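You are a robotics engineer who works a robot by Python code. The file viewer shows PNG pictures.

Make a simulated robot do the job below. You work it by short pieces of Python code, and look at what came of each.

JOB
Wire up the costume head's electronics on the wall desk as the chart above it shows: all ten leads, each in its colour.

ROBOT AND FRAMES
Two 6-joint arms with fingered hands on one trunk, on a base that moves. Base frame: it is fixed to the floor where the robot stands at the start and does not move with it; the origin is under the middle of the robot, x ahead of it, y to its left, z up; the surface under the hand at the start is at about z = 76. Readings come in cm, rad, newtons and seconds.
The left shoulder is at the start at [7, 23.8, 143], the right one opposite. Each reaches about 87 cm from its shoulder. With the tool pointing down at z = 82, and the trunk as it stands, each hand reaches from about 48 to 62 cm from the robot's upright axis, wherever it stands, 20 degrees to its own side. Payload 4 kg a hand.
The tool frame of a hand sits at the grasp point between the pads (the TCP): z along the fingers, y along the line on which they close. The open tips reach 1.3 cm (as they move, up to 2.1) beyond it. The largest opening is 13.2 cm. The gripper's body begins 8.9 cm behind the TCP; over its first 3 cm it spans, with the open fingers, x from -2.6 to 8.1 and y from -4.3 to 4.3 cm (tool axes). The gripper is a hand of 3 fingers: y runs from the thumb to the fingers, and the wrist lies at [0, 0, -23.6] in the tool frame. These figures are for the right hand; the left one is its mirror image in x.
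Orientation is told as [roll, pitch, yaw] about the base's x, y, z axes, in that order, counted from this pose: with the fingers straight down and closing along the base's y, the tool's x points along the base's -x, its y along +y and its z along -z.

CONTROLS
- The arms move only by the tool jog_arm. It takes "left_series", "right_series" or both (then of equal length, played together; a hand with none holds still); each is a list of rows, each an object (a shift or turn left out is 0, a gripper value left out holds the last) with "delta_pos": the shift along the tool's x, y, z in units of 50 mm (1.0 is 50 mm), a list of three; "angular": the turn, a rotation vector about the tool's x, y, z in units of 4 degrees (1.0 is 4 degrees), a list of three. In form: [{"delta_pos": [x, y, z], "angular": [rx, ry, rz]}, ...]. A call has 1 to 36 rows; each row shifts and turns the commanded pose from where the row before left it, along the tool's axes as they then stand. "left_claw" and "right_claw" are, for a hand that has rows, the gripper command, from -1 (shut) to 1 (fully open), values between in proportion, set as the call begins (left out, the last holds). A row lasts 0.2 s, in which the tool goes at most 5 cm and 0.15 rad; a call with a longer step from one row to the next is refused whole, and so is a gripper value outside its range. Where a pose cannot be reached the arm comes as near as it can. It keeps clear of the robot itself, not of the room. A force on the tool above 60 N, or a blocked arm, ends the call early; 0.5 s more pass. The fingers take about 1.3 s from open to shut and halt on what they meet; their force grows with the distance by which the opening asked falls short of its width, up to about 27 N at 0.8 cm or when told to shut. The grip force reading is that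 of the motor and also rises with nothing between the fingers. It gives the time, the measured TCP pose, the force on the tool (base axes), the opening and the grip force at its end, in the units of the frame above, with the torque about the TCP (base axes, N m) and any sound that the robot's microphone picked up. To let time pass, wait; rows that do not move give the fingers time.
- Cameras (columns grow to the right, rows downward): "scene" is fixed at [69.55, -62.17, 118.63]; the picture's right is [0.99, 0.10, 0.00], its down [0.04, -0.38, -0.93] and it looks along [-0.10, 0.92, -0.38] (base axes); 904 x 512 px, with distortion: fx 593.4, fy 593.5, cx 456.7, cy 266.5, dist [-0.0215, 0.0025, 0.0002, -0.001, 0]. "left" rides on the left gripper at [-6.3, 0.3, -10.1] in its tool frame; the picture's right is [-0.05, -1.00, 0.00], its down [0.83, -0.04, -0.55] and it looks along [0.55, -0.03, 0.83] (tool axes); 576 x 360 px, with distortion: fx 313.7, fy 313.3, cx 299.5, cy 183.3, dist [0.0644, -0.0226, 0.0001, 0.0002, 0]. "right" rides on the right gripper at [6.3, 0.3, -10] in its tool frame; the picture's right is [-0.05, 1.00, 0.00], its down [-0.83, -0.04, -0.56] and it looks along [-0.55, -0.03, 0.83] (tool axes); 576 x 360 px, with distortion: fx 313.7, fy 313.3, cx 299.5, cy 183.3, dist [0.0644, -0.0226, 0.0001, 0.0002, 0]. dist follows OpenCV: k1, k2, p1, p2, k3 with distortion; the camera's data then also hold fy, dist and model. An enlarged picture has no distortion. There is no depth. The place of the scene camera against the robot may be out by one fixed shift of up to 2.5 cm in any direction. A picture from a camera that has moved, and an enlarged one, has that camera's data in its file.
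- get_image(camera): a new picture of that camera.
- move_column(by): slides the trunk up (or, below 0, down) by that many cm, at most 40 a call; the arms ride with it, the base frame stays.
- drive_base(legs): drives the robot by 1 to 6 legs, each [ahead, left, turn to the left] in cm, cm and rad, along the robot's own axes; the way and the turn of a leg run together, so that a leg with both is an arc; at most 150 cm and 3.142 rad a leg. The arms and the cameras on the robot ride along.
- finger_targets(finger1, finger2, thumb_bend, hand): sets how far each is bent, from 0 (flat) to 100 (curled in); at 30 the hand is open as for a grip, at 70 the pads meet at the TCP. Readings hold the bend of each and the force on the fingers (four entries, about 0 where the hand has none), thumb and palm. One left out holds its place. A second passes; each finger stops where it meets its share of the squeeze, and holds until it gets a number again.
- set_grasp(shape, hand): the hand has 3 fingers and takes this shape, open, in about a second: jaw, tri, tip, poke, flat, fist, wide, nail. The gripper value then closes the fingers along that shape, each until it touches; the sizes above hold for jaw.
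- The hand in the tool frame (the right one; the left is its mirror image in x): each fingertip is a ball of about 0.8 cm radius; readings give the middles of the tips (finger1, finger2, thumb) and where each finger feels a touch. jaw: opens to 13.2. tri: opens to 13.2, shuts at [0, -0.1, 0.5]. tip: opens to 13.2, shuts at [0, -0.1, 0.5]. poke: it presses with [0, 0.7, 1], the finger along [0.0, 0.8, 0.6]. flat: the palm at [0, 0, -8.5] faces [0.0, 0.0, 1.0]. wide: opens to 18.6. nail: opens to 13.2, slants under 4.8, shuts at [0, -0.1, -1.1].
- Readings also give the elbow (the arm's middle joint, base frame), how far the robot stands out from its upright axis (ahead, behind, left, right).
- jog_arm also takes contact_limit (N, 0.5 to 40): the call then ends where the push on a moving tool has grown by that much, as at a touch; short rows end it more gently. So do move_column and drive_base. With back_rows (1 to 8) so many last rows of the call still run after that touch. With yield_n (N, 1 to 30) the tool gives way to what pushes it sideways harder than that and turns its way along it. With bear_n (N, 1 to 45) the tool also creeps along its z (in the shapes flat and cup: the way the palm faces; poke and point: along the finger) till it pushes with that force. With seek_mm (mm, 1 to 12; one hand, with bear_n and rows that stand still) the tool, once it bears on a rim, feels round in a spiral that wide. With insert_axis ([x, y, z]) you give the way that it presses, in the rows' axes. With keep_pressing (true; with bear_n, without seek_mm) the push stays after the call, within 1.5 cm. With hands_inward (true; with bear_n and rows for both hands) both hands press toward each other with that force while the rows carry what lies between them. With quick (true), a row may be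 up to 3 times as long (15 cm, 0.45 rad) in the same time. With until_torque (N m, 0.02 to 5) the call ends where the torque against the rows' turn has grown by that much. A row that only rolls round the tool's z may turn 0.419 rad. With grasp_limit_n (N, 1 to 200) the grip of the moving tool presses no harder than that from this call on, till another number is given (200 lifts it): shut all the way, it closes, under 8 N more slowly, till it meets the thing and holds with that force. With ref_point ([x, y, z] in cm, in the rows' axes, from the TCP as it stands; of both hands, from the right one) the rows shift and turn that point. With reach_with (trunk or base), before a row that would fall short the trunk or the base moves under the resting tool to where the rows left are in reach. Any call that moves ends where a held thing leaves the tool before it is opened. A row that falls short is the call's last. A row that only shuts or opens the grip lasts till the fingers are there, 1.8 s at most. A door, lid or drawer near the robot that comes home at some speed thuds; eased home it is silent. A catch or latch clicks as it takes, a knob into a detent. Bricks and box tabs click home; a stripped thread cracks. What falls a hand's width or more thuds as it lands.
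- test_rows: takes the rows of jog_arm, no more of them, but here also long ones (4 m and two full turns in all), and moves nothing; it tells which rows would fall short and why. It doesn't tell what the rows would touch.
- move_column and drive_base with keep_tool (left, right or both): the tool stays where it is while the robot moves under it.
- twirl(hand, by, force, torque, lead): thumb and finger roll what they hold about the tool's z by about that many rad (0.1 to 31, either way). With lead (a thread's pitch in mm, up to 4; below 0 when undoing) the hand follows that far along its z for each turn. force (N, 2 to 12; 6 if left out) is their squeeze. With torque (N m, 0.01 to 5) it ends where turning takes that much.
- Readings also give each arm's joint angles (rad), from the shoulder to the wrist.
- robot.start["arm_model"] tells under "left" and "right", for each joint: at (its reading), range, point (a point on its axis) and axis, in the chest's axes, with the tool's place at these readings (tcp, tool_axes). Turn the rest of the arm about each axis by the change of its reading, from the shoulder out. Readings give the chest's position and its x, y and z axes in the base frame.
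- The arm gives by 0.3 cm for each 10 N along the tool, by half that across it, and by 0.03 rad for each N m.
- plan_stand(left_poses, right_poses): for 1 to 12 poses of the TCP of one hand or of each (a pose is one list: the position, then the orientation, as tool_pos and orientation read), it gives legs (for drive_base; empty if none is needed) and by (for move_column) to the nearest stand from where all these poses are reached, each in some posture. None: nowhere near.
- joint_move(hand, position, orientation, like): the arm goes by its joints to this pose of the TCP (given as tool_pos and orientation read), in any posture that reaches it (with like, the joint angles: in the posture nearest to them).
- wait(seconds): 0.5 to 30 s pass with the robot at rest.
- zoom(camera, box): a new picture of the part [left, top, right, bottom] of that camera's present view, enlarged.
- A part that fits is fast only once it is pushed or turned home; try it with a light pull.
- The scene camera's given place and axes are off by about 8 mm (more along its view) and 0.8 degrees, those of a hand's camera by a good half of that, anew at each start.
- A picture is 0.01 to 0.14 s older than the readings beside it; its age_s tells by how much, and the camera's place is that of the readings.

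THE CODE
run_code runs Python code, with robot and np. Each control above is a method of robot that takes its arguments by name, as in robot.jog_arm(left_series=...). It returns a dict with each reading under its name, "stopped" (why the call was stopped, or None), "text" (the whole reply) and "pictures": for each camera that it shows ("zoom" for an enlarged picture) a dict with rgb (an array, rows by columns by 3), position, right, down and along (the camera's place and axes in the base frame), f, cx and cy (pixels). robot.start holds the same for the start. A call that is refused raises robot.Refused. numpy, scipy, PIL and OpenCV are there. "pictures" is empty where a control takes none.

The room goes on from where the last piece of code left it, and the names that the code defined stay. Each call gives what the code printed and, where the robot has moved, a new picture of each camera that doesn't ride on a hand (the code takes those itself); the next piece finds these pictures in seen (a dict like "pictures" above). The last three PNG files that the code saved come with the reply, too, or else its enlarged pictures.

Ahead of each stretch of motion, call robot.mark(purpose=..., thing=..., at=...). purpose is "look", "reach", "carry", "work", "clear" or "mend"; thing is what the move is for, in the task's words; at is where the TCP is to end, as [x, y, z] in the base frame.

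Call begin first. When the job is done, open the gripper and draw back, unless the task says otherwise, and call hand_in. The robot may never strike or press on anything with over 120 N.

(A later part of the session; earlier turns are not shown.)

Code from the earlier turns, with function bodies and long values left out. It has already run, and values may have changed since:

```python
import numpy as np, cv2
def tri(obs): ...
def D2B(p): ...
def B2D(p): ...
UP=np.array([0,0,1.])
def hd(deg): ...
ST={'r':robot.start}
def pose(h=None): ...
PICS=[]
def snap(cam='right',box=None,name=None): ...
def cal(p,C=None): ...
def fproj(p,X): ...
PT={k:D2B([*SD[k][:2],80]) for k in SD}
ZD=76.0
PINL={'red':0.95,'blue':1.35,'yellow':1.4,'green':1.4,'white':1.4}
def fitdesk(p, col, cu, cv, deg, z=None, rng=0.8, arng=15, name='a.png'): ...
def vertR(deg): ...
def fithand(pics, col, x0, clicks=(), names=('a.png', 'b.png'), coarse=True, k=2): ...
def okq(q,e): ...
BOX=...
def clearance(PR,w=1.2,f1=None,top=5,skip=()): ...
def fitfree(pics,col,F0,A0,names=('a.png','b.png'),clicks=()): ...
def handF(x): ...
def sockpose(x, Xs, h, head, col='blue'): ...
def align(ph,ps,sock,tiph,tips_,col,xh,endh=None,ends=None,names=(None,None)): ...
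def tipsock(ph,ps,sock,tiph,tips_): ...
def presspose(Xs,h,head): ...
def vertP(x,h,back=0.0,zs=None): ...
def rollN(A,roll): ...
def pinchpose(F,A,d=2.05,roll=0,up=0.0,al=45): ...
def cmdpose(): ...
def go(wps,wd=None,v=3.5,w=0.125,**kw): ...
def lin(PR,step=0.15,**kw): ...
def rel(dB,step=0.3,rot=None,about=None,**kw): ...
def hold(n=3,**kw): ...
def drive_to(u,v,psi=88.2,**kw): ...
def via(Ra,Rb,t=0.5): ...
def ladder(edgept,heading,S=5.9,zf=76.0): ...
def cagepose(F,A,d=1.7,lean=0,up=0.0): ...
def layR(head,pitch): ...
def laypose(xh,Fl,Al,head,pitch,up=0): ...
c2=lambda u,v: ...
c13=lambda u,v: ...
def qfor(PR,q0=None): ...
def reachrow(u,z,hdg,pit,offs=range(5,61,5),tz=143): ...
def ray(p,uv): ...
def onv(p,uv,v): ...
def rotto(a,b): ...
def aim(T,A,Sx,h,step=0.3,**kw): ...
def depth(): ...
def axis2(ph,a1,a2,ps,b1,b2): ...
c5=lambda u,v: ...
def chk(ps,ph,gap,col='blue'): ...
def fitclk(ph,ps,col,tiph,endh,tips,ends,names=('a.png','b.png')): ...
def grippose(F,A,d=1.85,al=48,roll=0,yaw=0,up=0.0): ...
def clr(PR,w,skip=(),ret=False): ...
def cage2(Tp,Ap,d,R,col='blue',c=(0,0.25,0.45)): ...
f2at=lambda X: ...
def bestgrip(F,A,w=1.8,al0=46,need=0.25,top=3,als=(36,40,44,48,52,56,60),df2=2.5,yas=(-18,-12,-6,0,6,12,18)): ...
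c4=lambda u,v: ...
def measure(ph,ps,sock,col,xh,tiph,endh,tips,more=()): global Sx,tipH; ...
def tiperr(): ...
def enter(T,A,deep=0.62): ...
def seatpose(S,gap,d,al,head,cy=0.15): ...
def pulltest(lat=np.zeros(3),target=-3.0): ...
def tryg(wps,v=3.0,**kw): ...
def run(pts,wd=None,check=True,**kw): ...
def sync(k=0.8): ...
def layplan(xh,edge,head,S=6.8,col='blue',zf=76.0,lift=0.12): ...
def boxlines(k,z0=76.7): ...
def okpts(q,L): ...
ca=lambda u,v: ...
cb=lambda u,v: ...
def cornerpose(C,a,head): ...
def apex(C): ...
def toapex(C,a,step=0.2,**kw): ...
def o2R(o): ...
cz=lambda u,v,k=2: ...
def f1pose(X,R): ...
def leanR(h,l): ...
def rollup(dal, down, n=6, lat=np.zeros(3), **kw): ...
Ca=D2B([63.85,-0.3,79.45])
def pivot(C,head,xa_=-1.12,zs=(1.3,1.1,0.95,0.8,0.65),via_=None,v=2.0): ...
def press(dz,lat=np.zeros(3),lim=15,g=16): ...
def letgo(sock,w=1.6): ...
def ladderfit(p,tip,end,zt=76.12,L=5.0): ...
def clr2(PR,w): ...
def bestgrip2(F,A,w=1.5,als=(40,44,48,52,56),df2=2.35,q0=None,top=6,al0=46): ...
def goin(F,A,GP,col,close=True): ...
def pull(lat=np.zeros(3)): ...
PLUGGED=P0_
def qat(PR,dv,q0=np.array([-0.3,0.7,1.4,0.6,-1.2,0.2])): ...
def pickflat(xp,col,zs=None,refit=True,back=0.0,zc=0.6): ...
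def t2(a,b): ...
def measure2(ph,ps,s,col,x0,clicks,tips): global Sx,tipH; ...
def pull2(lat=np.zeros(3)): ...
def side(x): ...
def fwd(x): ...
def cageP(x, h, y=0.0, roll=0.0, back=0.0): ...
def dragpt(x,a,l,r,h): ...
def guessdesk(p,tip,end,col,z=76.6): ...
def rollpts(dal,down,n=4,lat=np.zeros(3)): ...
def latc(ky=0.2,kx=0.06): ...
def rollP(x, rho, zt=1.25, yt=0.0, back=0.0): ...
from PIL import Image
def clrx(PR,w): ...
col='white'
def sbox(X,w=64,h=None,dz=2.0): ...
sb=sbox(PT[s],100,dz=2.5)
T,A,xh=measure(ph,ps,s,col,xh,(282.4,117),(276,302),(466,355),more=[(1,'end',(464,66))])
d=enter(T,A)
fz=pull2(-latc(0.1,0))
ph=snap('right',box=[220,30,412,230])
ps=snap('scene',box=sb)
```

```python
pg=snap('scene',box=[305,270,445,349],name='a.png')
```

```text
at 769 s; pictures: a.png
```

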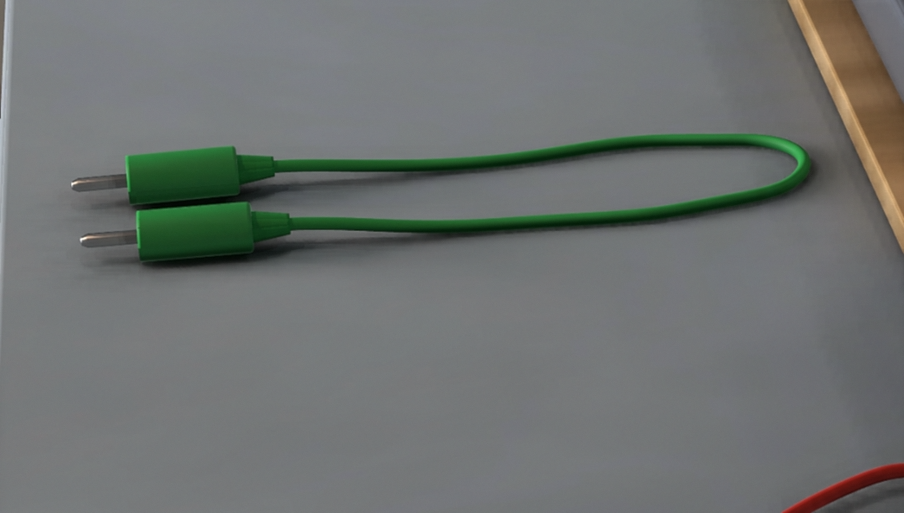

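```python
ga=guessdesk(pg,(71,185),(274,166),'green');gb=guessdesk(pg,(80,241),(290,223),'green')
ga=fitdesk(pg,'green',*ga,rng=0,arng=0,name=None);gb=fitdesk(pg,'green',*gb,rng=0,arng=0,name=None)
for x in (ga,gb): print(qfor(cageP(x,0.72))[1:],qfor(cageP(x,0.72))[0].round(2))
x0=np.array([-0.05,0.22,0.8,28,4.])
PLUGGED.add('aMIC')
for s_ in ('FANL','lfan'):
  print(s_)
  for head in range(-135,106,15):
    out=[]
    for al,w in ((28,1.2),(22,1.0),(22,1.7)):
        x1=x0.copy();x1[3]=al;PR=sockpose(x1,PT[s_],0.1,head,'green');b=dict(BOX)
        for k in ('ctl','lfan'): BOX.pop(k)
        c=clr(PR,w,ret=True);BOX.update(b);out.append('%.2f %s'%(c[0],c[1]))
    q,e,m=qfor(PR)
    print(head,'e %.2f m %.2f'%(e,m),q.round(2),out)
print({k:B2D(v).round(1) for k,v in PT.items()})
```

```text
len 4.97
len 4.99
plug centre [ 45.83   9.35 180.03] score 0.59
plug centre [ 46.     6.02 178.61] score 0.43
(np.float64(2.628108625449423e-05), np.float64(0.5808653763584872)) [-0.04  0.18  1.36  0.18 -1.33 -0.07]
(np.float64(0.00504085712709426), np.float64(0.603155483543083)) [-0.14  0.2   1.46  0.2  -1.32 -0.03]
FANL
-135 e 4.51 m 0.00 [ 0.61  0.71  0.03  0.64 -1.36  1.17] ["0.01 ('th_1', 'PEYEL')", "0.39 ('th_1', 'PEYEL')", "0.54 ('th_1', 'PEYEL')"]
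-120 e 3.16 m 0.00 [ 0.64  0.69  0.04  0.52 -1.32  0.99] ["0.82 ('th_1', 'PEYEL')", "0.90 ('f2_0', 'PPOWER')", "0.92 ('f2_0', 'PPOWER')"]
-105 e 0.67 m 0.25 [ 0.49  0.68  0.29  0.5  -1.36  0.9 ] ["1.28 ('f2_0', 'PPOWER')", "1.18 ('f1_0', 'PEYEL')", "1.36 ('f2_0', 'PPOWER')"]
-90 e 0.00 m 0.49 [ 0.35  0.67  0.52  0.47 -1.4   0.78] ["0.85 ('f1_0', 'PEYEL')", "0.74 ('f1_0', 'PEYEL')", "0.90 ('f1_0', 'PEYEL')"]
-75 e 0.00 m 0.59 [ 0.21  0.67  0.75  0.45 -1.42  0.65] ["0.21 ('f1_0', 'PEYEL')", "0.12 ('f1_0', 'PEYEL')", "0.26 ('f1_0', 'PEYEL')"]
-60 e 0.00 m 0.61 [ 0.09  0.67  0.93  0.42 -1.4   0.51] ["-0.57 ('f1_0', 'PEYEL')", "-0.66 ('f1_0', 'PEYEL')", "-0.51 ('f1_0', 'PEYEL')"]
-45 e 0.01 m 0.65 [-0.02  0.68  1.07  0.39 -1.35  0.35] ["-1.00 ('f1_0', 'PEYEL')", "-1.02 ('f1_1', 'PEYEL')", "-1.00 ('f1_0', 'PEYEL')"]
-30 e 0.00 m 0.73 [-0.12  0.7   1.19  0.37 -1.28  0.18] ["-0.82 ('f1_0', 'PEYEL')", "-0.74 ('f1_0', 'PEYEL')", "-0.89 ('f1_0', 'PEYEL')"]
-15 e 0.00 m 0.83 [-0.23  0.73  1.28  0.37 -1.18  0.01] ["-1.02 ('f2_1', 'PEYEL')", "-0.86 ('f2_1', 'PEYEL')", "-1.00 ('f2_1', 'PEYEL')"]
0 e 0.00 m 0.83 [-0.32  0.77  1.35  0.39 -1.05 -0.18] ["-0.67 ('f2_0', 'PEYEL')", "-0.68 ('f2_1', 'PEYEL')", "-0.93 ('f2_0', 'PEYEL')"]
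15 e 0.00 m 0.74 [-0.41  0.81  1.38  0.43 -0.91 -0.38] ["-0.75 ('th_1', 'PPOWER')", "-0.61 ('th_1', 'PPOWER')", "-0.67 ('th_0', 'PPOWER')"]
30 e 0.00 m 0.67 [-0.49  0.86  1.39  0.51 -0.76 -0.62] ["-0.70 ('th_1', 'PPOWER')", "-0.30 ('th_1', 'PPOWER')", "-0.23 ('th_1', 'PPOWER')"]
45 e 0.00 m 0.61 [-0.54  0.9   1.37  0.65 -0.61 -0.93] ["0.01 ('th_1', 'PPOWER')", "0.39 ('th_1', 'PPOWER')", "0.54 ('th_1', 'PPOWER')"]
60 e 0.00 m 0.58 [-0.57  0.93  1.32  0.9  -0.5  -1.37] ["0.82 ('th_1', 'PPOWER')", "0.93 ('f2_0', 'PEYEL')", "0.94 ('f2_0', 'PEYEL')"]
75 e 0.00 m 0.59 [-0.56  0.95  1.25  1.26 -0.46 -1.96] ["1.29 ('f1_0', 'PPOWER')", "1.15 ('f1_0', 'PPOWER')", "1.35 ('f1_0', 'PPOWER')"]
90 e 0.00 m 0.48 [-0.51  0.95  1.14  1.58 -0.54 -2.53] ["0.82 ('f1_0', 'PPOWER')", "0.71 ('f1_0', 'PPOWER')", "0.87 ('f1_0', 'PPOWER')"]
105 e 0.00 m 0.03 [-0.42  0.94  1.02  1.72 -0.69 -2.97] ["0.19 ('f1_0', 'PPOWER')", "0.09 ('f1_0', 'PPOWER')", "0.24 ('f1_0', 'PPOWER')"]
lfan
-135 e 14.12 m 0.09 [ 0.78  0.56  0.12  0.46 -1.47  1.27] ["1.31 ('wrist', 'wall')", "2.40 ('f1nail', 'board')", "2.21 ('f1_0', 'lear')"]
-120 e 13.12 m 0.09 [ 0.79  0.53  0.12  0.35 -1.44  1.08] ["2.29 ('f1nail', 'board')", "2.40 ('f1nail', 'board')", "2.26 ('f1_0', 'lear')"]
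-105 e 11.79 m 0.09 [ 0.8   0.51  0.12  0.25 -1.4   0.89] ["2.29 ('f1nail', 'board')", "2.40 ('f1nail', 'board')", "2.37 ('f1nail', 'board')"]
-90 e 10.24 m 0.09 [ 0.8   0.49  0.12  0.17 -1.34  0.71] ["2.29 ('f1nail', 'board')", "2.40 ('f1nail', 'board')", "2.37 ('f1nail', 'board')"]
-75 e 8.50 m 0.09 [ 0.8   0.47  0.12  0.09 -1.27  0.53] ["2.29 ('f1nail', 'board')", "2.40 ('f1nail', 'board')", "2.37 ('f1nail', 'board')"]
-60 e 6.63 m 0.09 [ 0.79  0.46  0.12  0.03 -1.19  0.36] ["2.29 ('f1nail', 'board')", "2.40 ('f1nail', 'board')", "2.37 ('f1nail', 'board')"]
-45 e 4.65 m 0.09 [ 0.78  0.45  0.12 -0.02 -1.09  0.17] ["2.29 ('f1nail', 'board')", "2.40 ('f1nail', 'board')", "2.37 ('f1nail', 'board')"]
-30 e 2.57 m 0.08 [ 0.76  0.45  0.12 -0.06 -0.99 -0.02] ["2.29 ('f1nail', 'board')", "2.40 ('f1nail', 'board')", "2.37 ('f1nail', 'board')"]
-15 e 0.00 m 0.37 [ 0.57  0.47  0.41  0.   -1.02 -0.22] ["2.29 ('f1nail', 'board')", "2.40 ('f1nail', 'board')", "2.37 ('f1nail', 'board')"]
0 e 0.00 m 0.65 [ 0.38  0.5   0.69  0.1  -1.03 -0.44] ["2.29 ('f1nail', 'board')", "2.40 ('f1nail', 'board')", "2.37 ('f1nail', 'board')"]
15 e 0.00 m 0.79 [ 0.26  0.54  0.83  0.19 -0.97 -0.69] ["2.29 ('f1nail', 'board')", "2.40 ('f1nail', 'board')", "2.37 ('f1nail', 'board')"]
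30 e 0.00 m 0.86 [ 0.18  0.58  0.9   0.32 -0.89 -0.96] ["2.29 ('f1nail', 'board')", "2.40 ('f1nail', 'board')", "2.37 ('f1nail', 'board')"]
45 e 0.00 m 0.88 [ 0.13  0.62  0.91  0.49 -0.82 -1.29] ["2.29 ('f1nail', 'board')", "2.40 ('f1nail', 'board')", "2.37 ('f1nail', 'board')"]
60 e 0.00 m 0.85 [ 0.12  0.66  0.88  0.69 -0.76 -1.68] ["2.29 ('f1nail', 'board')", "2.40 ('f1nail', 'board')", "2.37 ('f1nail', 'board')"]
75 e 0.00 m 0.76 [ 0.15  0.68  0.79  0.92 -0.75 -2.13] ["2.29 ('f1nail', 'board')", "2.40 ('f1nail', 'board')", "2.37 ('f1nail', 'board')"]
90 e 0.00 m 0.40 [ 0.24  0.69  0.63  1.1  -0.8  -2.6 ] ["2.29 ('f1nail', 'board')", "2.40 ('f1nail', 'board')", "2.37 ('f1nail', 'board')"]
105 e 3.33 m 0.00 [ 0.5   0.69  0.23  1.2  -0.86 -3.  ] ["2.29 ('f1nail', 'board')", "2.40 ('f1nail', 'board')", "2.37 ('f1nail', 'board')"]
{'spk': array([ 66.3, -28.1,  79.5]), 'mic': array([ 66.4, -17.3,  79.1]), 'aSPK': array([ 66.4, -10.1,  79.5]), 'aMIC': array([66.5, -6.3, 79.5]), 'aPOW': array([66.5, -2.5, 79.5]), 'batB': array([66.6,  7.2, 79.5]), 'batA': array([66.6, 11.2, 79.5]), 'EARL': array([76.6,  6.1, 79.7]), 'EYEL': array([76.6,  2.6, 79.7]), 'FANL': array([76.5, -0.9, 79.7]), 'POWER': array([76.5, -4.4, 79.6]), 'FANR': array([76.5, -7.9, 79.7]), 'EYER': array([ 76.4, -11.4,  79.7]), 'EARR': array([ 76.4, -14.9,  79.7]), 'rfan': array([ 75.7, -24.4,  79.1]), 'rear': array([ 85.2, -24.4,  79.9]), 'reye': array([ 85.2, -10.3,  79.1]), 'leye': array([85.4,  1.3, 79.1]), 'lear': array([85.5, 15.5, 79.9]), 'lfan': array([76. , 15.5, 79.1]), 'w1l': array([ 42.9, -32.1,  76.6]), 'b2l': array([ 42.9, -12.8,  76.6]), 'b2r': array([ 42.9, -16. ,  76.6]), 'r1l': array([ 43.5, -19.3,  76.6]), 'r1r': array([ 43.4, -22.7,  76.6]), 'y1r': array([44.1, 18.2, 76.6]), 'y1l': array([44.5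, 21.5, 76.6]), 'b1r': array([43.7, 24.9, 76.6]), 'b1l': array([43.2, 28.2, 76.6])}
at 769 s; pictures: none, as the robot has not moved
```

```python
PLUGGED.discard('aMIC')
pl=snap('left');Image.fromarray(pl['rgb']).resize((1152,720)).save('a.png')
pc=snap('scene',box=[470,215,650,317],name='b.png')
print(B2D(pl['position']),B2D(pl['along']),B2D(pc['position']))
for p in PICS[-70:]:
    if p['cam']=='right' and p['f']<400:
        q=cal(p);uv=fproj(q,PT['FANL']+UP*3)[0];print(p['id'],B2D(p['position']).round(1),uv.round(0))
```

```text
[-20.17344937  14.67203941 118.78      ] [ 0.01342862 -0.55669633 -0.8306    ] [ 46.93439417 -80.61931558 118.63      ]
526 [ 75.7 -12.7  88.3] [850.  69.]
529 [ 75.7 -12.7  88.3] [850.  69.]
532 [53.5 18.2 91.5] [637. 394.]
542 [54.5 19.6 90.7] [589. 425.]
549 [54.9  5.3 92.3] [380. 373.]
556 [70.2 -6.3 86.7] [-10. 565.]
559 [69.4 -7.5 87.7] [ 41. 589.]
561 [69.6 -7.4 88.1] [114. 490.]
564 [55.9  0.9 89.6] [ 676. -159.]
577 [54.2  2.8 88.6] [618. 422.]
579 [57.7  2.4 88.5] [857. 259.]
at 769 s; pictures: a.png, b.png
```

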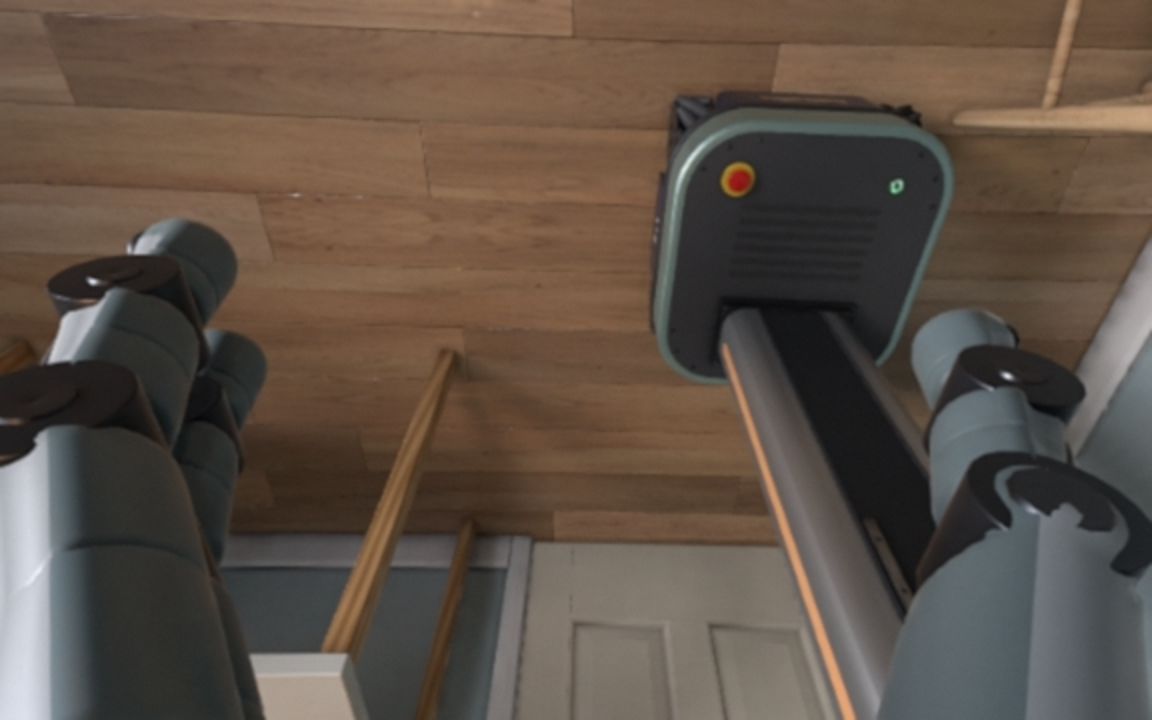

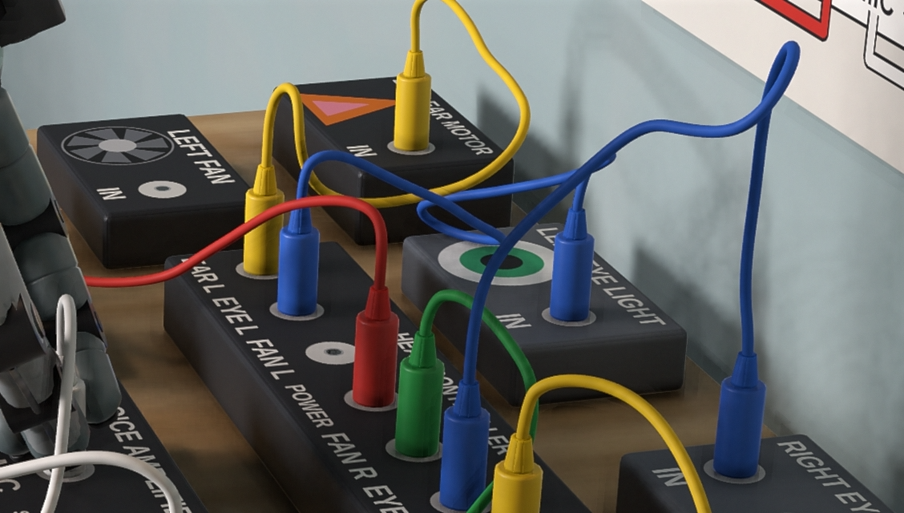

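```python
letgo('aMIC',w=1.6)
P,R=cmdpose()
PH=cageP(gb,2.3,-0.05)
w1=(P-R[:,2]*3.4,R)
robot.mark(purpose='reach',thing='green lead first plug',at=cageP(gb,0.72)[0].round(1).tolist())
w2=(D2B([60.5,-3.5,86.5]),via(R,PH[1],0.3));w3=(D2B([49,4.5,82.5]),via(R,PH[1],0.95))
tryg([w1,w2,w3,PH],v=2.8)
p=snap('right');xp=fitdesk(p,'green',*gb,rng=0.5,arng=0,name='a.png')
ps=snap('scene',box=[430,270,540,350],name='b.png')
```

```text
t 770.6 stop None | D [65.99 -6.64 81.5 ] o [-0.064, -0.382, 0.113] F [-0.3  0.9 -0.5] w 1.62 gf 0.1 ff [0.1, 0.0, 0.0, 0.0, 0.0, 0.1] q [-0.46  0.63  1.63  0.25 -1.32  0.34]
   lag [ 0.   -0.04  0.05]
sim n 12 err 0.00 marg [0.65 0.62 0.66 2.49 0.51 2.61] maxdq 0.08 min|q5| 1.36 qend [-0.16  0.21  1.53  0.21 -1.37 -0.02]
min clr (np.float64(2.1362307632402606), ('thnail', 'desk'))
t 774.1 stop None | D [45.94  6.18 78.75] o [-0.001, -0.003, 0.287] F [ 0.  -0.2 -0.1] w 1.68 gf 0.1 ff [0.0, 0.0, 0.0, 0.0, 0.1, 0.0] q [-0.17  0.22  1.53  0.22 -1.37 -0.01]
   lag [-0.07  0.17 -0.02]
plug centre [ 45.92   5.87 176.76] score 0.64
at 774 s; pictures: scene, a.png, b.png
```

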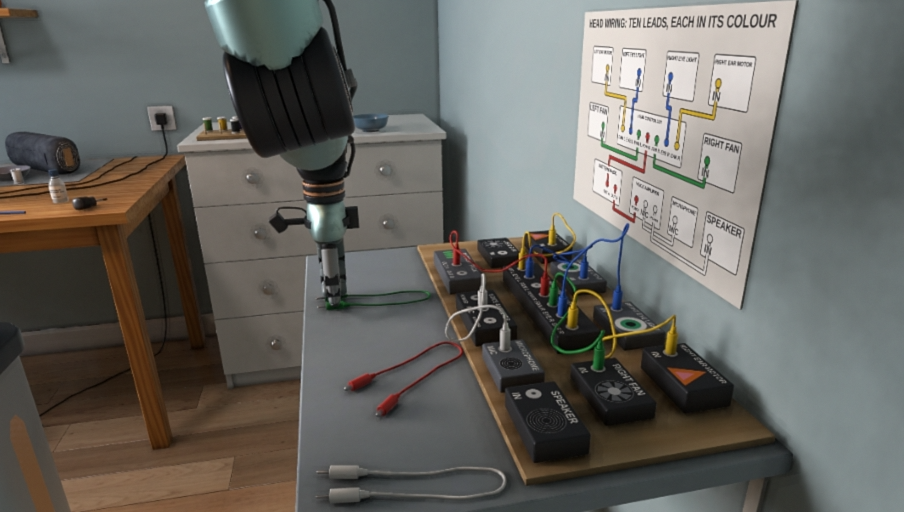

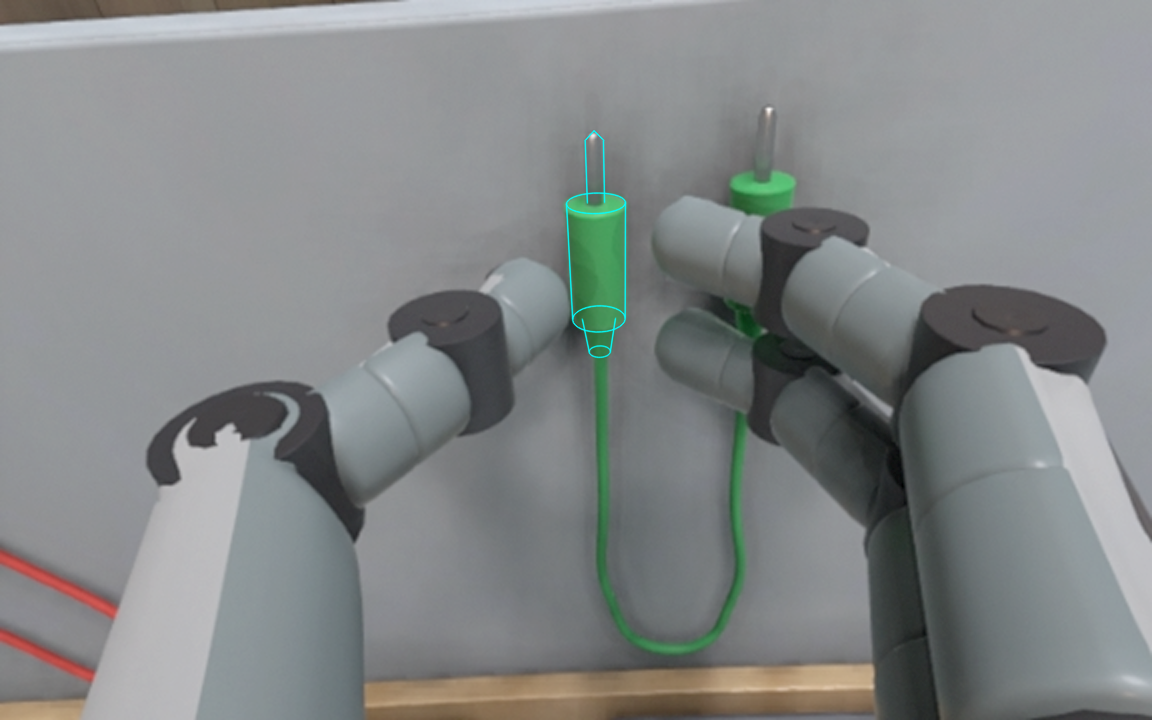

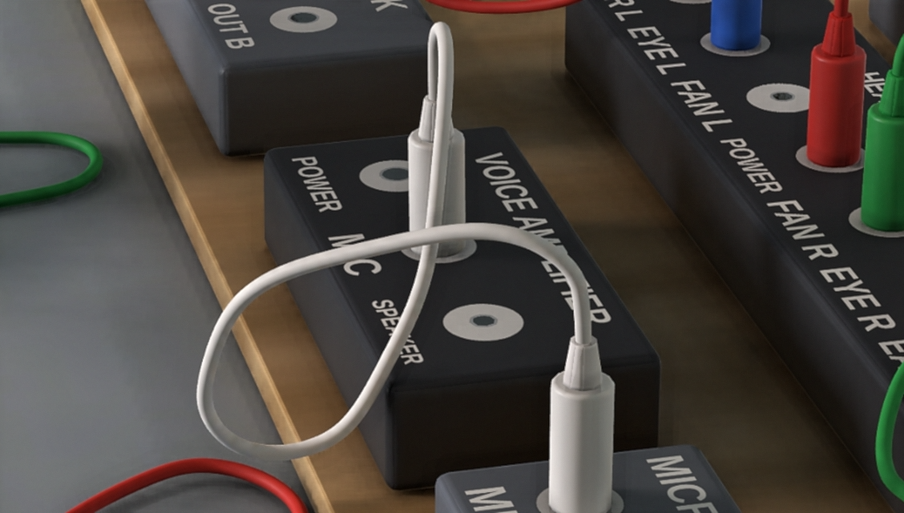

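```python
def descend_grip(xp,y=0.,h0=None,back=0.):
    Pa,Ra=cmdpose();P1,R1=cageP(xp,0.72,y,0,back)
    run([(P1+UP*(Pa[2]-P1[2])*t,R1) for t in (0.85,0.62,0.4,0.2,0)],contact_limit=4)
    P,R=pose();c=R.T@(D2B([xp[0],xp[1],ZD+0.6])-P);print('plug in tool',c.round(2))
    if c[2]>1.1: raise RuntimeError('stopped high')
    hold(2,bear_n=3)
    hold(1,right_claw=-1,grasp_limit_n=5,bear_n=3)
    print(ST['r']['right_fingertips'],ST['r'].get('right_touch'))
descend_grip(xp,-0.08)
ph=snap('right',box=[220,30,412,230],name='a.png')
for head in (150,158,168,178):
    PRh=cornerpose(Ca,(-1.05,-0.2,0.45),head);b=BOX.pop('amp');print(head,qfor(PRh)[1:],clr(PRh,1.2,ret=True));BOX['amp']=b
```

```text
t 775.8 stop stopped in row 5 (right hand): the force on the tool changed by as much as was asked; the commanded pose now lies on the row's line, as far along as the tool got | D [46.02  5.76 77.59] o [-0.005, -0.002, 0.257] F [0.7 0.2 0.3] w 1.7 gf 0.1 ff [0.0, 0.0, 0.0, 0.1, 0.1, 0.0] q [-0.16  0.21  1.49  0.21 -1.33  0.01]
plug in tool [0.11 0.11 0.99]
t 776.4 stop None | D [46.01  5.75 77.58] o [-0.005, -0.004, 0.257] F [ 0.4 -0.3  3.1] w 1.72 gf 0.0 ff [0.1, 0.0, 0.0, 0.0, 3.2, 0.0] q [-0.16  0.21  1.48  0.21 -1.33  0.01]
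t 777.1 stop None | D [46.02  5.86 77.61] o [-0.007, -0.004, 0.257] F [ 1.  -0.9  6.1] w 0.66 gf 4.7 ff [1.0, 1.2, 0.1, 0.0, 5.9, 0.1] q [-0.16  0.21  1.48  0.21 -1.34  0.01]
[[1.15, 1.21, 0.68], [-1.24, 1.15, 0.49], [0.02, -1.34, 0.48]] [[1.23, 0.65, 0.86], [-1.24, 0.59, 0.69], [0.12, -1.29, 1.32]]
150 (np.float64(1.5432060749895112e-05), np.float64(0.8462537684854046)) (np.float64(0.9662988338447058), ('f1_0', 'bat'))
158 (np.float64(1.5116876006763757e-05), np.float64(0.8473324687299624)) (np.float64(1.210675522175526), ('f1_0', 'bat'))
168 (np.float64(1.5010838956144217e-05), np.float64(0.8444213049754367)) (np.float64(1.409348374560391), ('thnail', 'board'))
178 (np.float64(1.522460189362662e-05), np.float64(0.8375285102738268)) (np.float64(1.3713464441383727), ('f2_0', 'bat'))
at 777 s; pictures: scene, a.png
```

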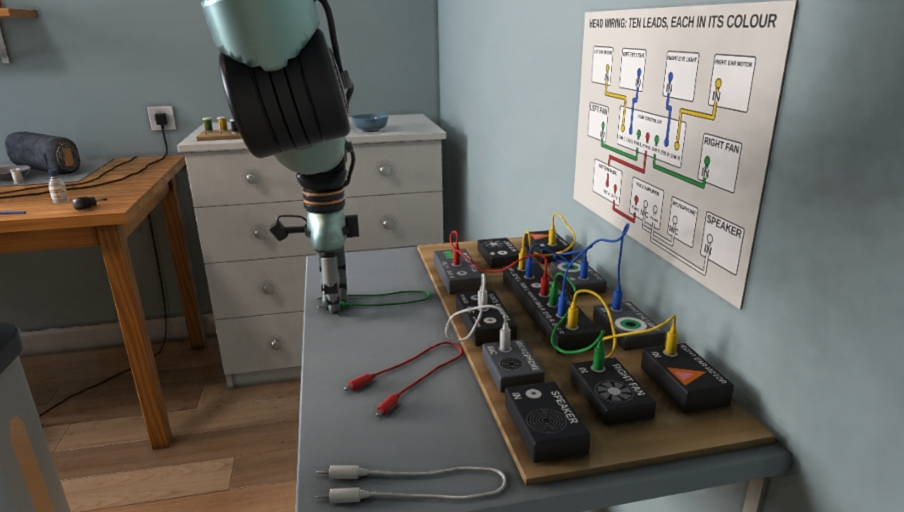

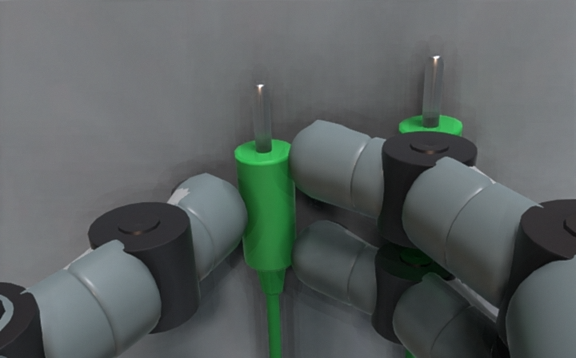

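```python
head=160;col='green'
PRh=cornerpose(Ca,(-1.05,-0.2,1.7),head)
robot.mark(purpose='carry',thing='green lead first plug',at=PRh[0].round(1).tolist())
P,R=cmdpose()
go([(P+UP*0.9,R),(P+UP*2.6+hd(-30)*0.3,R)],v=1.0)
print(ST['r']['right_fingertips'],ST['r'].get('right_touch'))
tz=[t[2] for t in ST['r']['right_touch'][:2] if t is not None]
if min(ST['r']['right_finger forces'][:2])>0.4 and max(tz)<0.95:
    P,R=cmdpose()
    pivot(Ca,head,xa_=-1.1,zs=(1.25,1.05,0.86,0.7,0.56,0.45),via_=[(D2B([52,3,82.8]),vertR(170)),(PRh[0]+UP*1.2+hd(170)*1.5,PRh[1])],v=2.0)
ph=snap('right',box=[220,30,412,230],name='a.png');ps=snap('scene',box=[410,260,510,350],name='b.png')
```

```text
t 778.4 stop None | D [46.22  5.78 79.85] o [-0.003, -0.001, 0.257] F [1.  0.2 0.7] w 0.88 gf 5.1 ff [2.4, 2.1, 0.0, 0.0, 4.1, 0.0] q [-0.19  0.23  1.59  0.23 -1.4   0.03]
   lag [-0.06  0.08 -0.36]
[[1.26, 1.18, 0.49], [-1.24, 1.15, 0.49], [0.02, -1.23, 0.38]] [[1.1, 0.58, 0.58], [-1.23, 0.57, 0.59], [-0.06, -0.61, 0.68]]
sim n 11 err 0.00 marg [0.81 0.66 0.82 2.13 0.58 2.7 ] maxdq 0.07 min|q5| 1.17 qend [-0.33  0.71  1.48  0.73 -1.17  0.25]
min clr (np.float64(1.7067980873390247), ('f2nail', 'amp'))
t 781.2 stop None | D [62.97  0.   80.98] o [0.001, 0.007, -0.037] F [ 0.  -0.9  0.2] w 0.87 gf 5.2 ff [2.3, 2.3, 0.1, 0.0, 4.1, 0.0] q [-0.34  0.72  1.48  0.75 -1.16  0.25]
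   lag [ 0.09 -0.26 -0.17]
apex [-0.94  0.02  1.52] [[1.26, 1.18, 0.49], [-1.24, 1.15, 0.49], [0.02, -1.23, 0.38]]
t 782.8 stop None | D [62.8   0.41 79.88] o [-0.001, -0.003, -0.033] F [-1.7  1.5  0.8] w 0.75 gf 5.4 ff [0.0, 3.0, 0.0, 0.0, 3.2, 0.1] q [-0.31  0.68  1.44  0.71 -1.16  0.22]
   lag [-0.06  0.08 -0.07]
apex [-1.23 -0.31  0.43] [[1.15, 0.71, 0.38], [-1.25, 1.32, 0.42], [-0.01, -0.88, 0.33]] [None, [-0.98, 0.89, 0.43], [-0.38, -0.26, 0.43]]
at 783 s; pictures: scene, a.png, b.png
```

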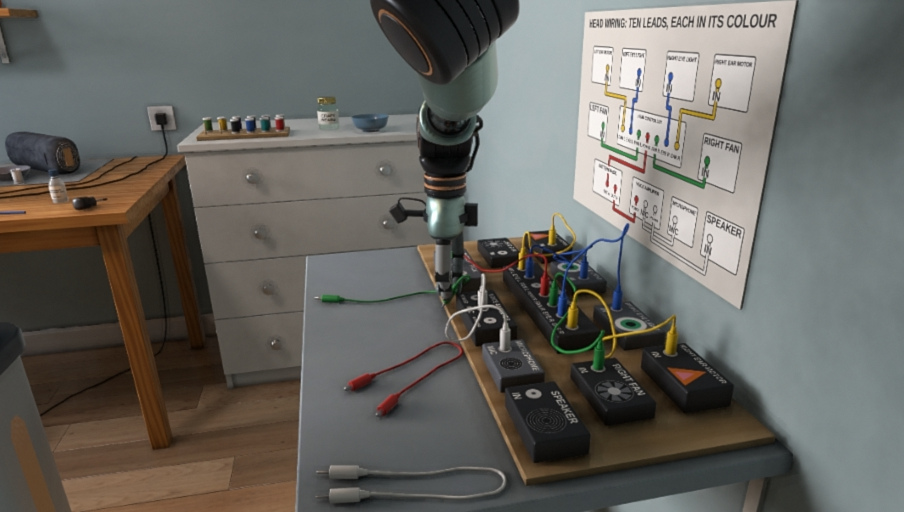

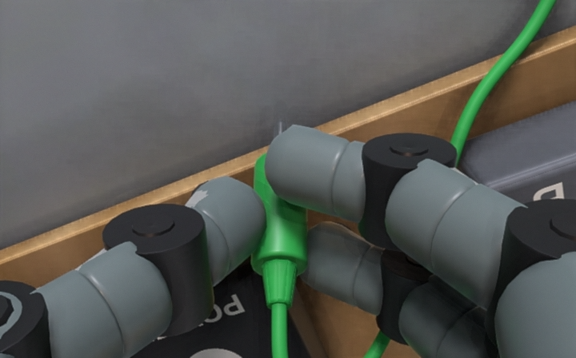

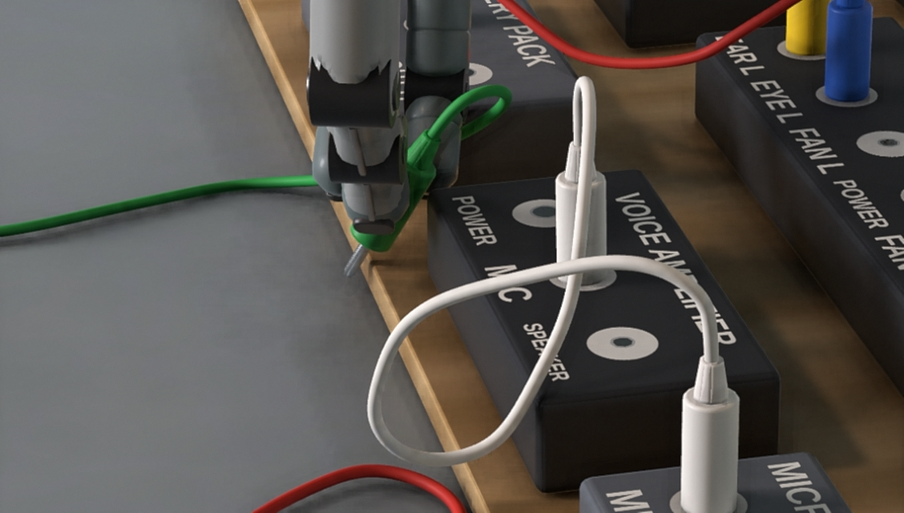

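```python
xh=fithand([ph,ps],col,np.array([0,0.1,0.8,30,0.]),clicks=[(0,'tip',(280,121)),(1,'tip',(347,273)),(0,'end',(280,305)),(1,'end',(432,135))],names=(None,None))
pc=snap('scene',box=[430,215,610,317],name='a.png')
ims=[]
for i in (532,549,559,561):
    ims.append(PICS[i]['rgb'])
Image.fromarray(np.vstack([np.hstack(ims[:2]),np.hstack(ims[2:])])).save('b.png')
print([ (p['id'],B2D(p['position']).round(1).tolist(),round(p['f'])) for p in PICS[520:] if p['cam']=='right'])
```

```text
in hand [-0.28  0.27  0.95 29.21  2.99] score [np.float64(0.35), np.float64(0.38)] click 0.072
   tip s 0.22 dist 1.59 [ 1.32  0.43 -0.77]
   tip s -0.88 dist 1.24 [-0.54  1.09  0.24]
   tip s -0.47 dist 1.25 [ 0.5  -1.13 -0.21]
[(520, [74.4, -12.6, 89.3], 568), (522, [74.6, -12.7, 87.5], 314), (524, [75.5, -12.6, 87.8], 314), (526, [75.7, -12.7, 88.3], 314), (529, [75.7, -12.7, 88.3], 314), (532, [53.5, 18.2, 91.5], 314), (534, [53.5, 18.2, 91.5], 761), (535, [55.6, 18.6, 88.1], 756), (537, [55.7, 18.7, 87.9], 756), (539, [56.1, 22.7, 87.8], 756), (541, [55.5, 21.1, 88.8], 666), (542, [54.5, 19.6, 90.7], 314), (544, [56.6, 20.0, 88.9], 666), (545, [56.6, 19.9, 87.4], 756), (547, [56.4, 20.2, 89.2], 756), (549, [54.9, 5.3, 92.3], 314), (551, [57.0, 2.8, 90.0], 568), (554, [70.1, -6.5, 88.6], 568), (556, [70.2, -6.3, 86.7], 314), (559, [69.4, -7.5, 87.7], 314), (561, [69.6, -7.4, 88.1], 314), (564, [55.9, 0.9, 89.6], 314), (566, [55.9, 0.9, 89.6], 670), (567, [57.8, -0.1, 86.8], 756), (569, [58.2, 0.1, 87.0], 756), (571, [58.2, -0.1, 87.0], 756), (573, [55.1, 0.3, 87.5], 756), (575, [54.2, 2.8, 88.6], 666), (577, [54.2, 2.8, 88.6], 314), (579, [57.7, 2.4, 88.5], 314), (580, [57.5, 2.4, 87.5], 568), (581, [57.5, 3.4, 89.8], 568), (583, [56.1, -3.4, 89.6], 568), (586, [56.1, -3.3, 88.3], 568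), (588, [56.7, -3.9, 88.1], 568), (590, [56.9, -3.7, 88.5], 568), (595, [39.7, 6.6, 88.7], 314), (597, [39.6, 6.7, 87.4], 568), (598, [56.9, 2.9, 89.8], 568)]
at 783 s; pictures: a.png, b.png
```

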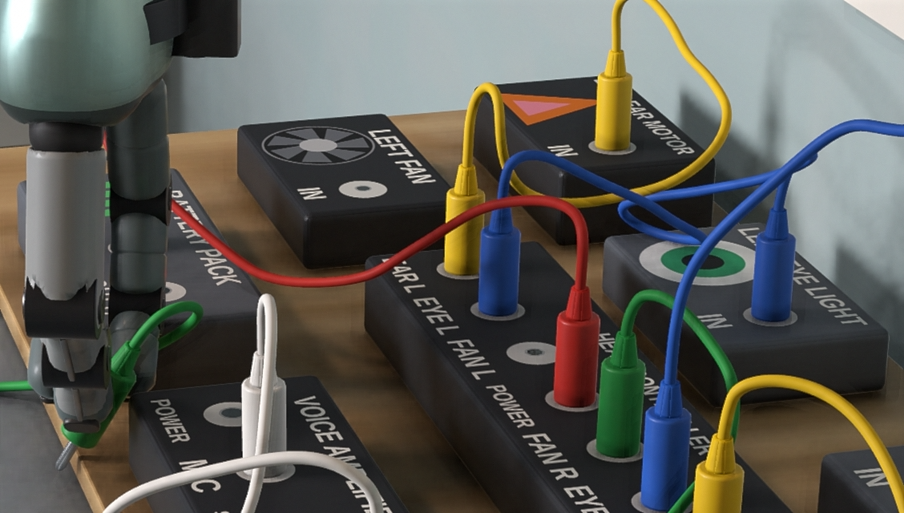

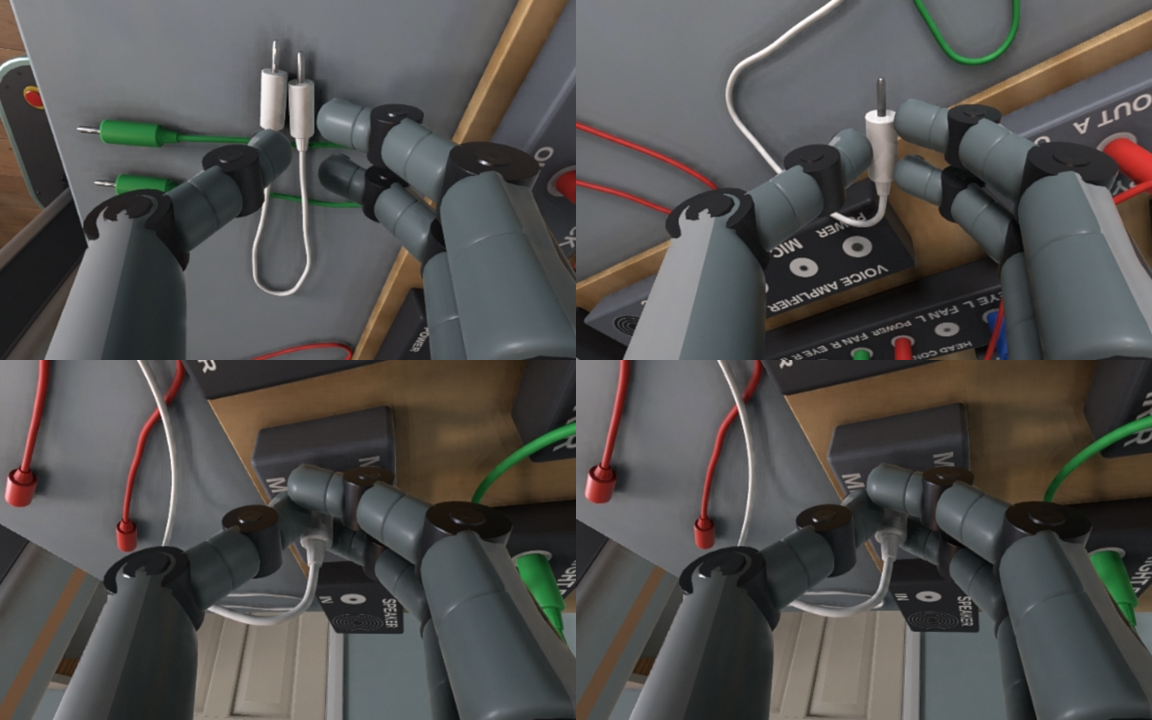

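```python
red=np.array([(175,207),(210,238),(240,265),(270,279),(310,283),(350,279),(385,266),(420,243),(460,220),(500,205),(540,201),(565,205),(580,222),(582,260)])
from scipy.interpolate import interp1d
tt=np.linspace(0,len(red)-1,400);rc=interp1d(np.arange(len(red)),red,axis=0,kind='cubic')(tt)
qs=cal(pc);qh=cal(PICS[549])
def cross(qh,uv):
    best=None
    for c in rc:
        X,e=tri([(qs,tuple(c)),(qh,uv)]);e=np.max(np.abs(e))
        if best is None or e<best[0]: best=(e,B2D(X).round(2),c.round(0))
    return best
for uv in ((427,308),(421,335),(413,358),(570,186),(540,197)): print(uv,cross(qh,uv))
Image.fromarray(PICS[549]['rgb'][160:360,300:576]).resize((1104,800),Image.BICUBIC).save('b.png')
for v in (-4.4,-3,-1,1,3,5): print(v,[B2D(onv(qs,tuple(c),v)).round(1).tolist() for c in red[[4,6,8,10]]])
```

```text
(427, 308) (np.float64(0.0013484373099880503), array([73.45,  3.47, 81.35]), array([396., 259.]))
(421, 335) (np.float64(0.004387457262757466), array([74.18,  2.55, 82.36]), array([428., 238.]))
(413, 358) (np.float64(0.0033745909730185687), array([74.75,  1.64, 83.17]), array([455., 222.]))
(570, 186) (np.float64(0.0012676880027243005), array([73.11, 14.01, 76.37]), array([294., 282.]))
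(540, 197) (np.float64(0.0014249952275752235), array([72.09, 11.89, 77.37]), array([282., 281.]))
-4.4 [[63.5, -25.3, 82.8], [65.6, -25.9, 83.0], [67.7, -26.6, 84.2], [70.0, -27.4, 84.5]]
-3 [[64.3, -24.0, 82.2], [66.5, -24.7, 82.4], [68.6, -25.4, 83.6], [70.9, -26.2, 83.9]]
-1 [[65.5, -22.3, 81.3], [67.7, -23.0, 81.6], [69.9, -23.8, 82.8], [72.3, -24.5, 83.1]]
1 [[66.7, -20.6, 80.4], [68.9, -21.4, 80.7], [71.2, -22.1, 81.9], [73.7, -22.9, 82.3]]
3 [[67.9, -18.9, 79.6], [70.2, -19.7, 79.9], [72.5, -20.4, 81.1], [75.0, -21.2, 81.5]]
5 [[69.1, -17.2, 78.7], [71.4, -18.0, 79.0], [73.8, -18.7, 80.3], [76.4, -19.6, 80.6]]
at 783 s; pictures: b.png
```

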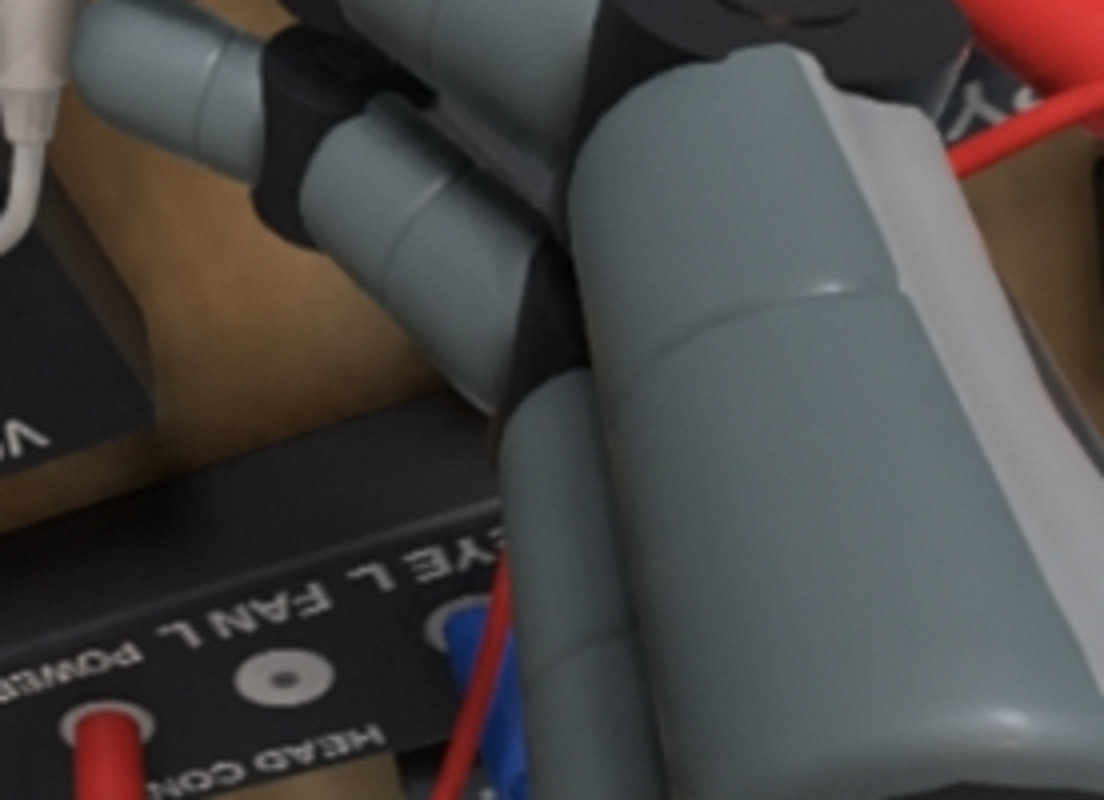

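```python
head=67;s='FANL'
PS=sockpose(xh,PT[s],2.3,head,col);print(B2D(PS[0]))
def at(pinuv,zpin,R):
    F,A=handF(xh);return D2B([pinuv[0],pinuv[1],zpin])-R@(F+A*PINL[col]),R
P,R=cmdpose()
robot.mark(purpose='carry',thing='green lead first plug to FAN L',at=PS[0].round(1).tolist())
w1=(P+UP*1.6+R[:,0]*0.4,R)
w2=(D2B([64.3,1.2,85.2]),via(R,PS[1],0.25))
w3=at((71.5,1.6),84.6,via(R,PS[1],0.9))
w4=at((75.2,1.0),84.7,PS[1]);w5=at((78.6,-0.3),84.2,PS[1])
print([B2D(w[0]).round(1) for w in (w3,w4,w5)])
tryg([w1,w2,w3,w4,w5],v=1.8)
print(ST['r']['right_fingertips'],ST['r'].get('right_touch'))
ph=snap('right');Image.fromarray(ph['rgb']).resize((1152,720)).save('a.png');ps=snap('scene',box=[420,200,640,325],name='b.png')
```

```text
[76.53439668 -1.65823342 84.02957559]
[array([71.6,  0.9, 88.1]), array([75.2,  0.3, 88.2]), array([78.6, -1. , 87.7])]
sim n 19 err 0.01 marg [0.24 1.1  0.75 2.09 0.82 2.08] maxdq 0.17 min|q5| 0.18 qend [-0.89  1.23  1.46  0.77 -0.18 -0.92]
min clr (np.float64(2.686187857639035), ('thnail', 'amp'))
t 787.8 stop None | D [78.68 -0.9  87.68] o [-0.063, -0.51, 1.607] F [ 0.4  0.3 -0.3] w 0.64 gf 3.5 ff [0.0, 1.8, 0.0, 0.0, 1.8, 0.1] q [-0.89  1.23  1.46  0.76 -0.17 -0.91]
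   lag [0.07 0.15 0.02]
[[1.18, 0.96, 0.44], [-1.13, 1.2, 0.53], [-0.06, -1.12, 0.4]] [None, [-1.03, 0.56, 0.51], [-0.37, -0.46, 0.48]]
at 788 s; pictures: scene, a.png, b.png
```

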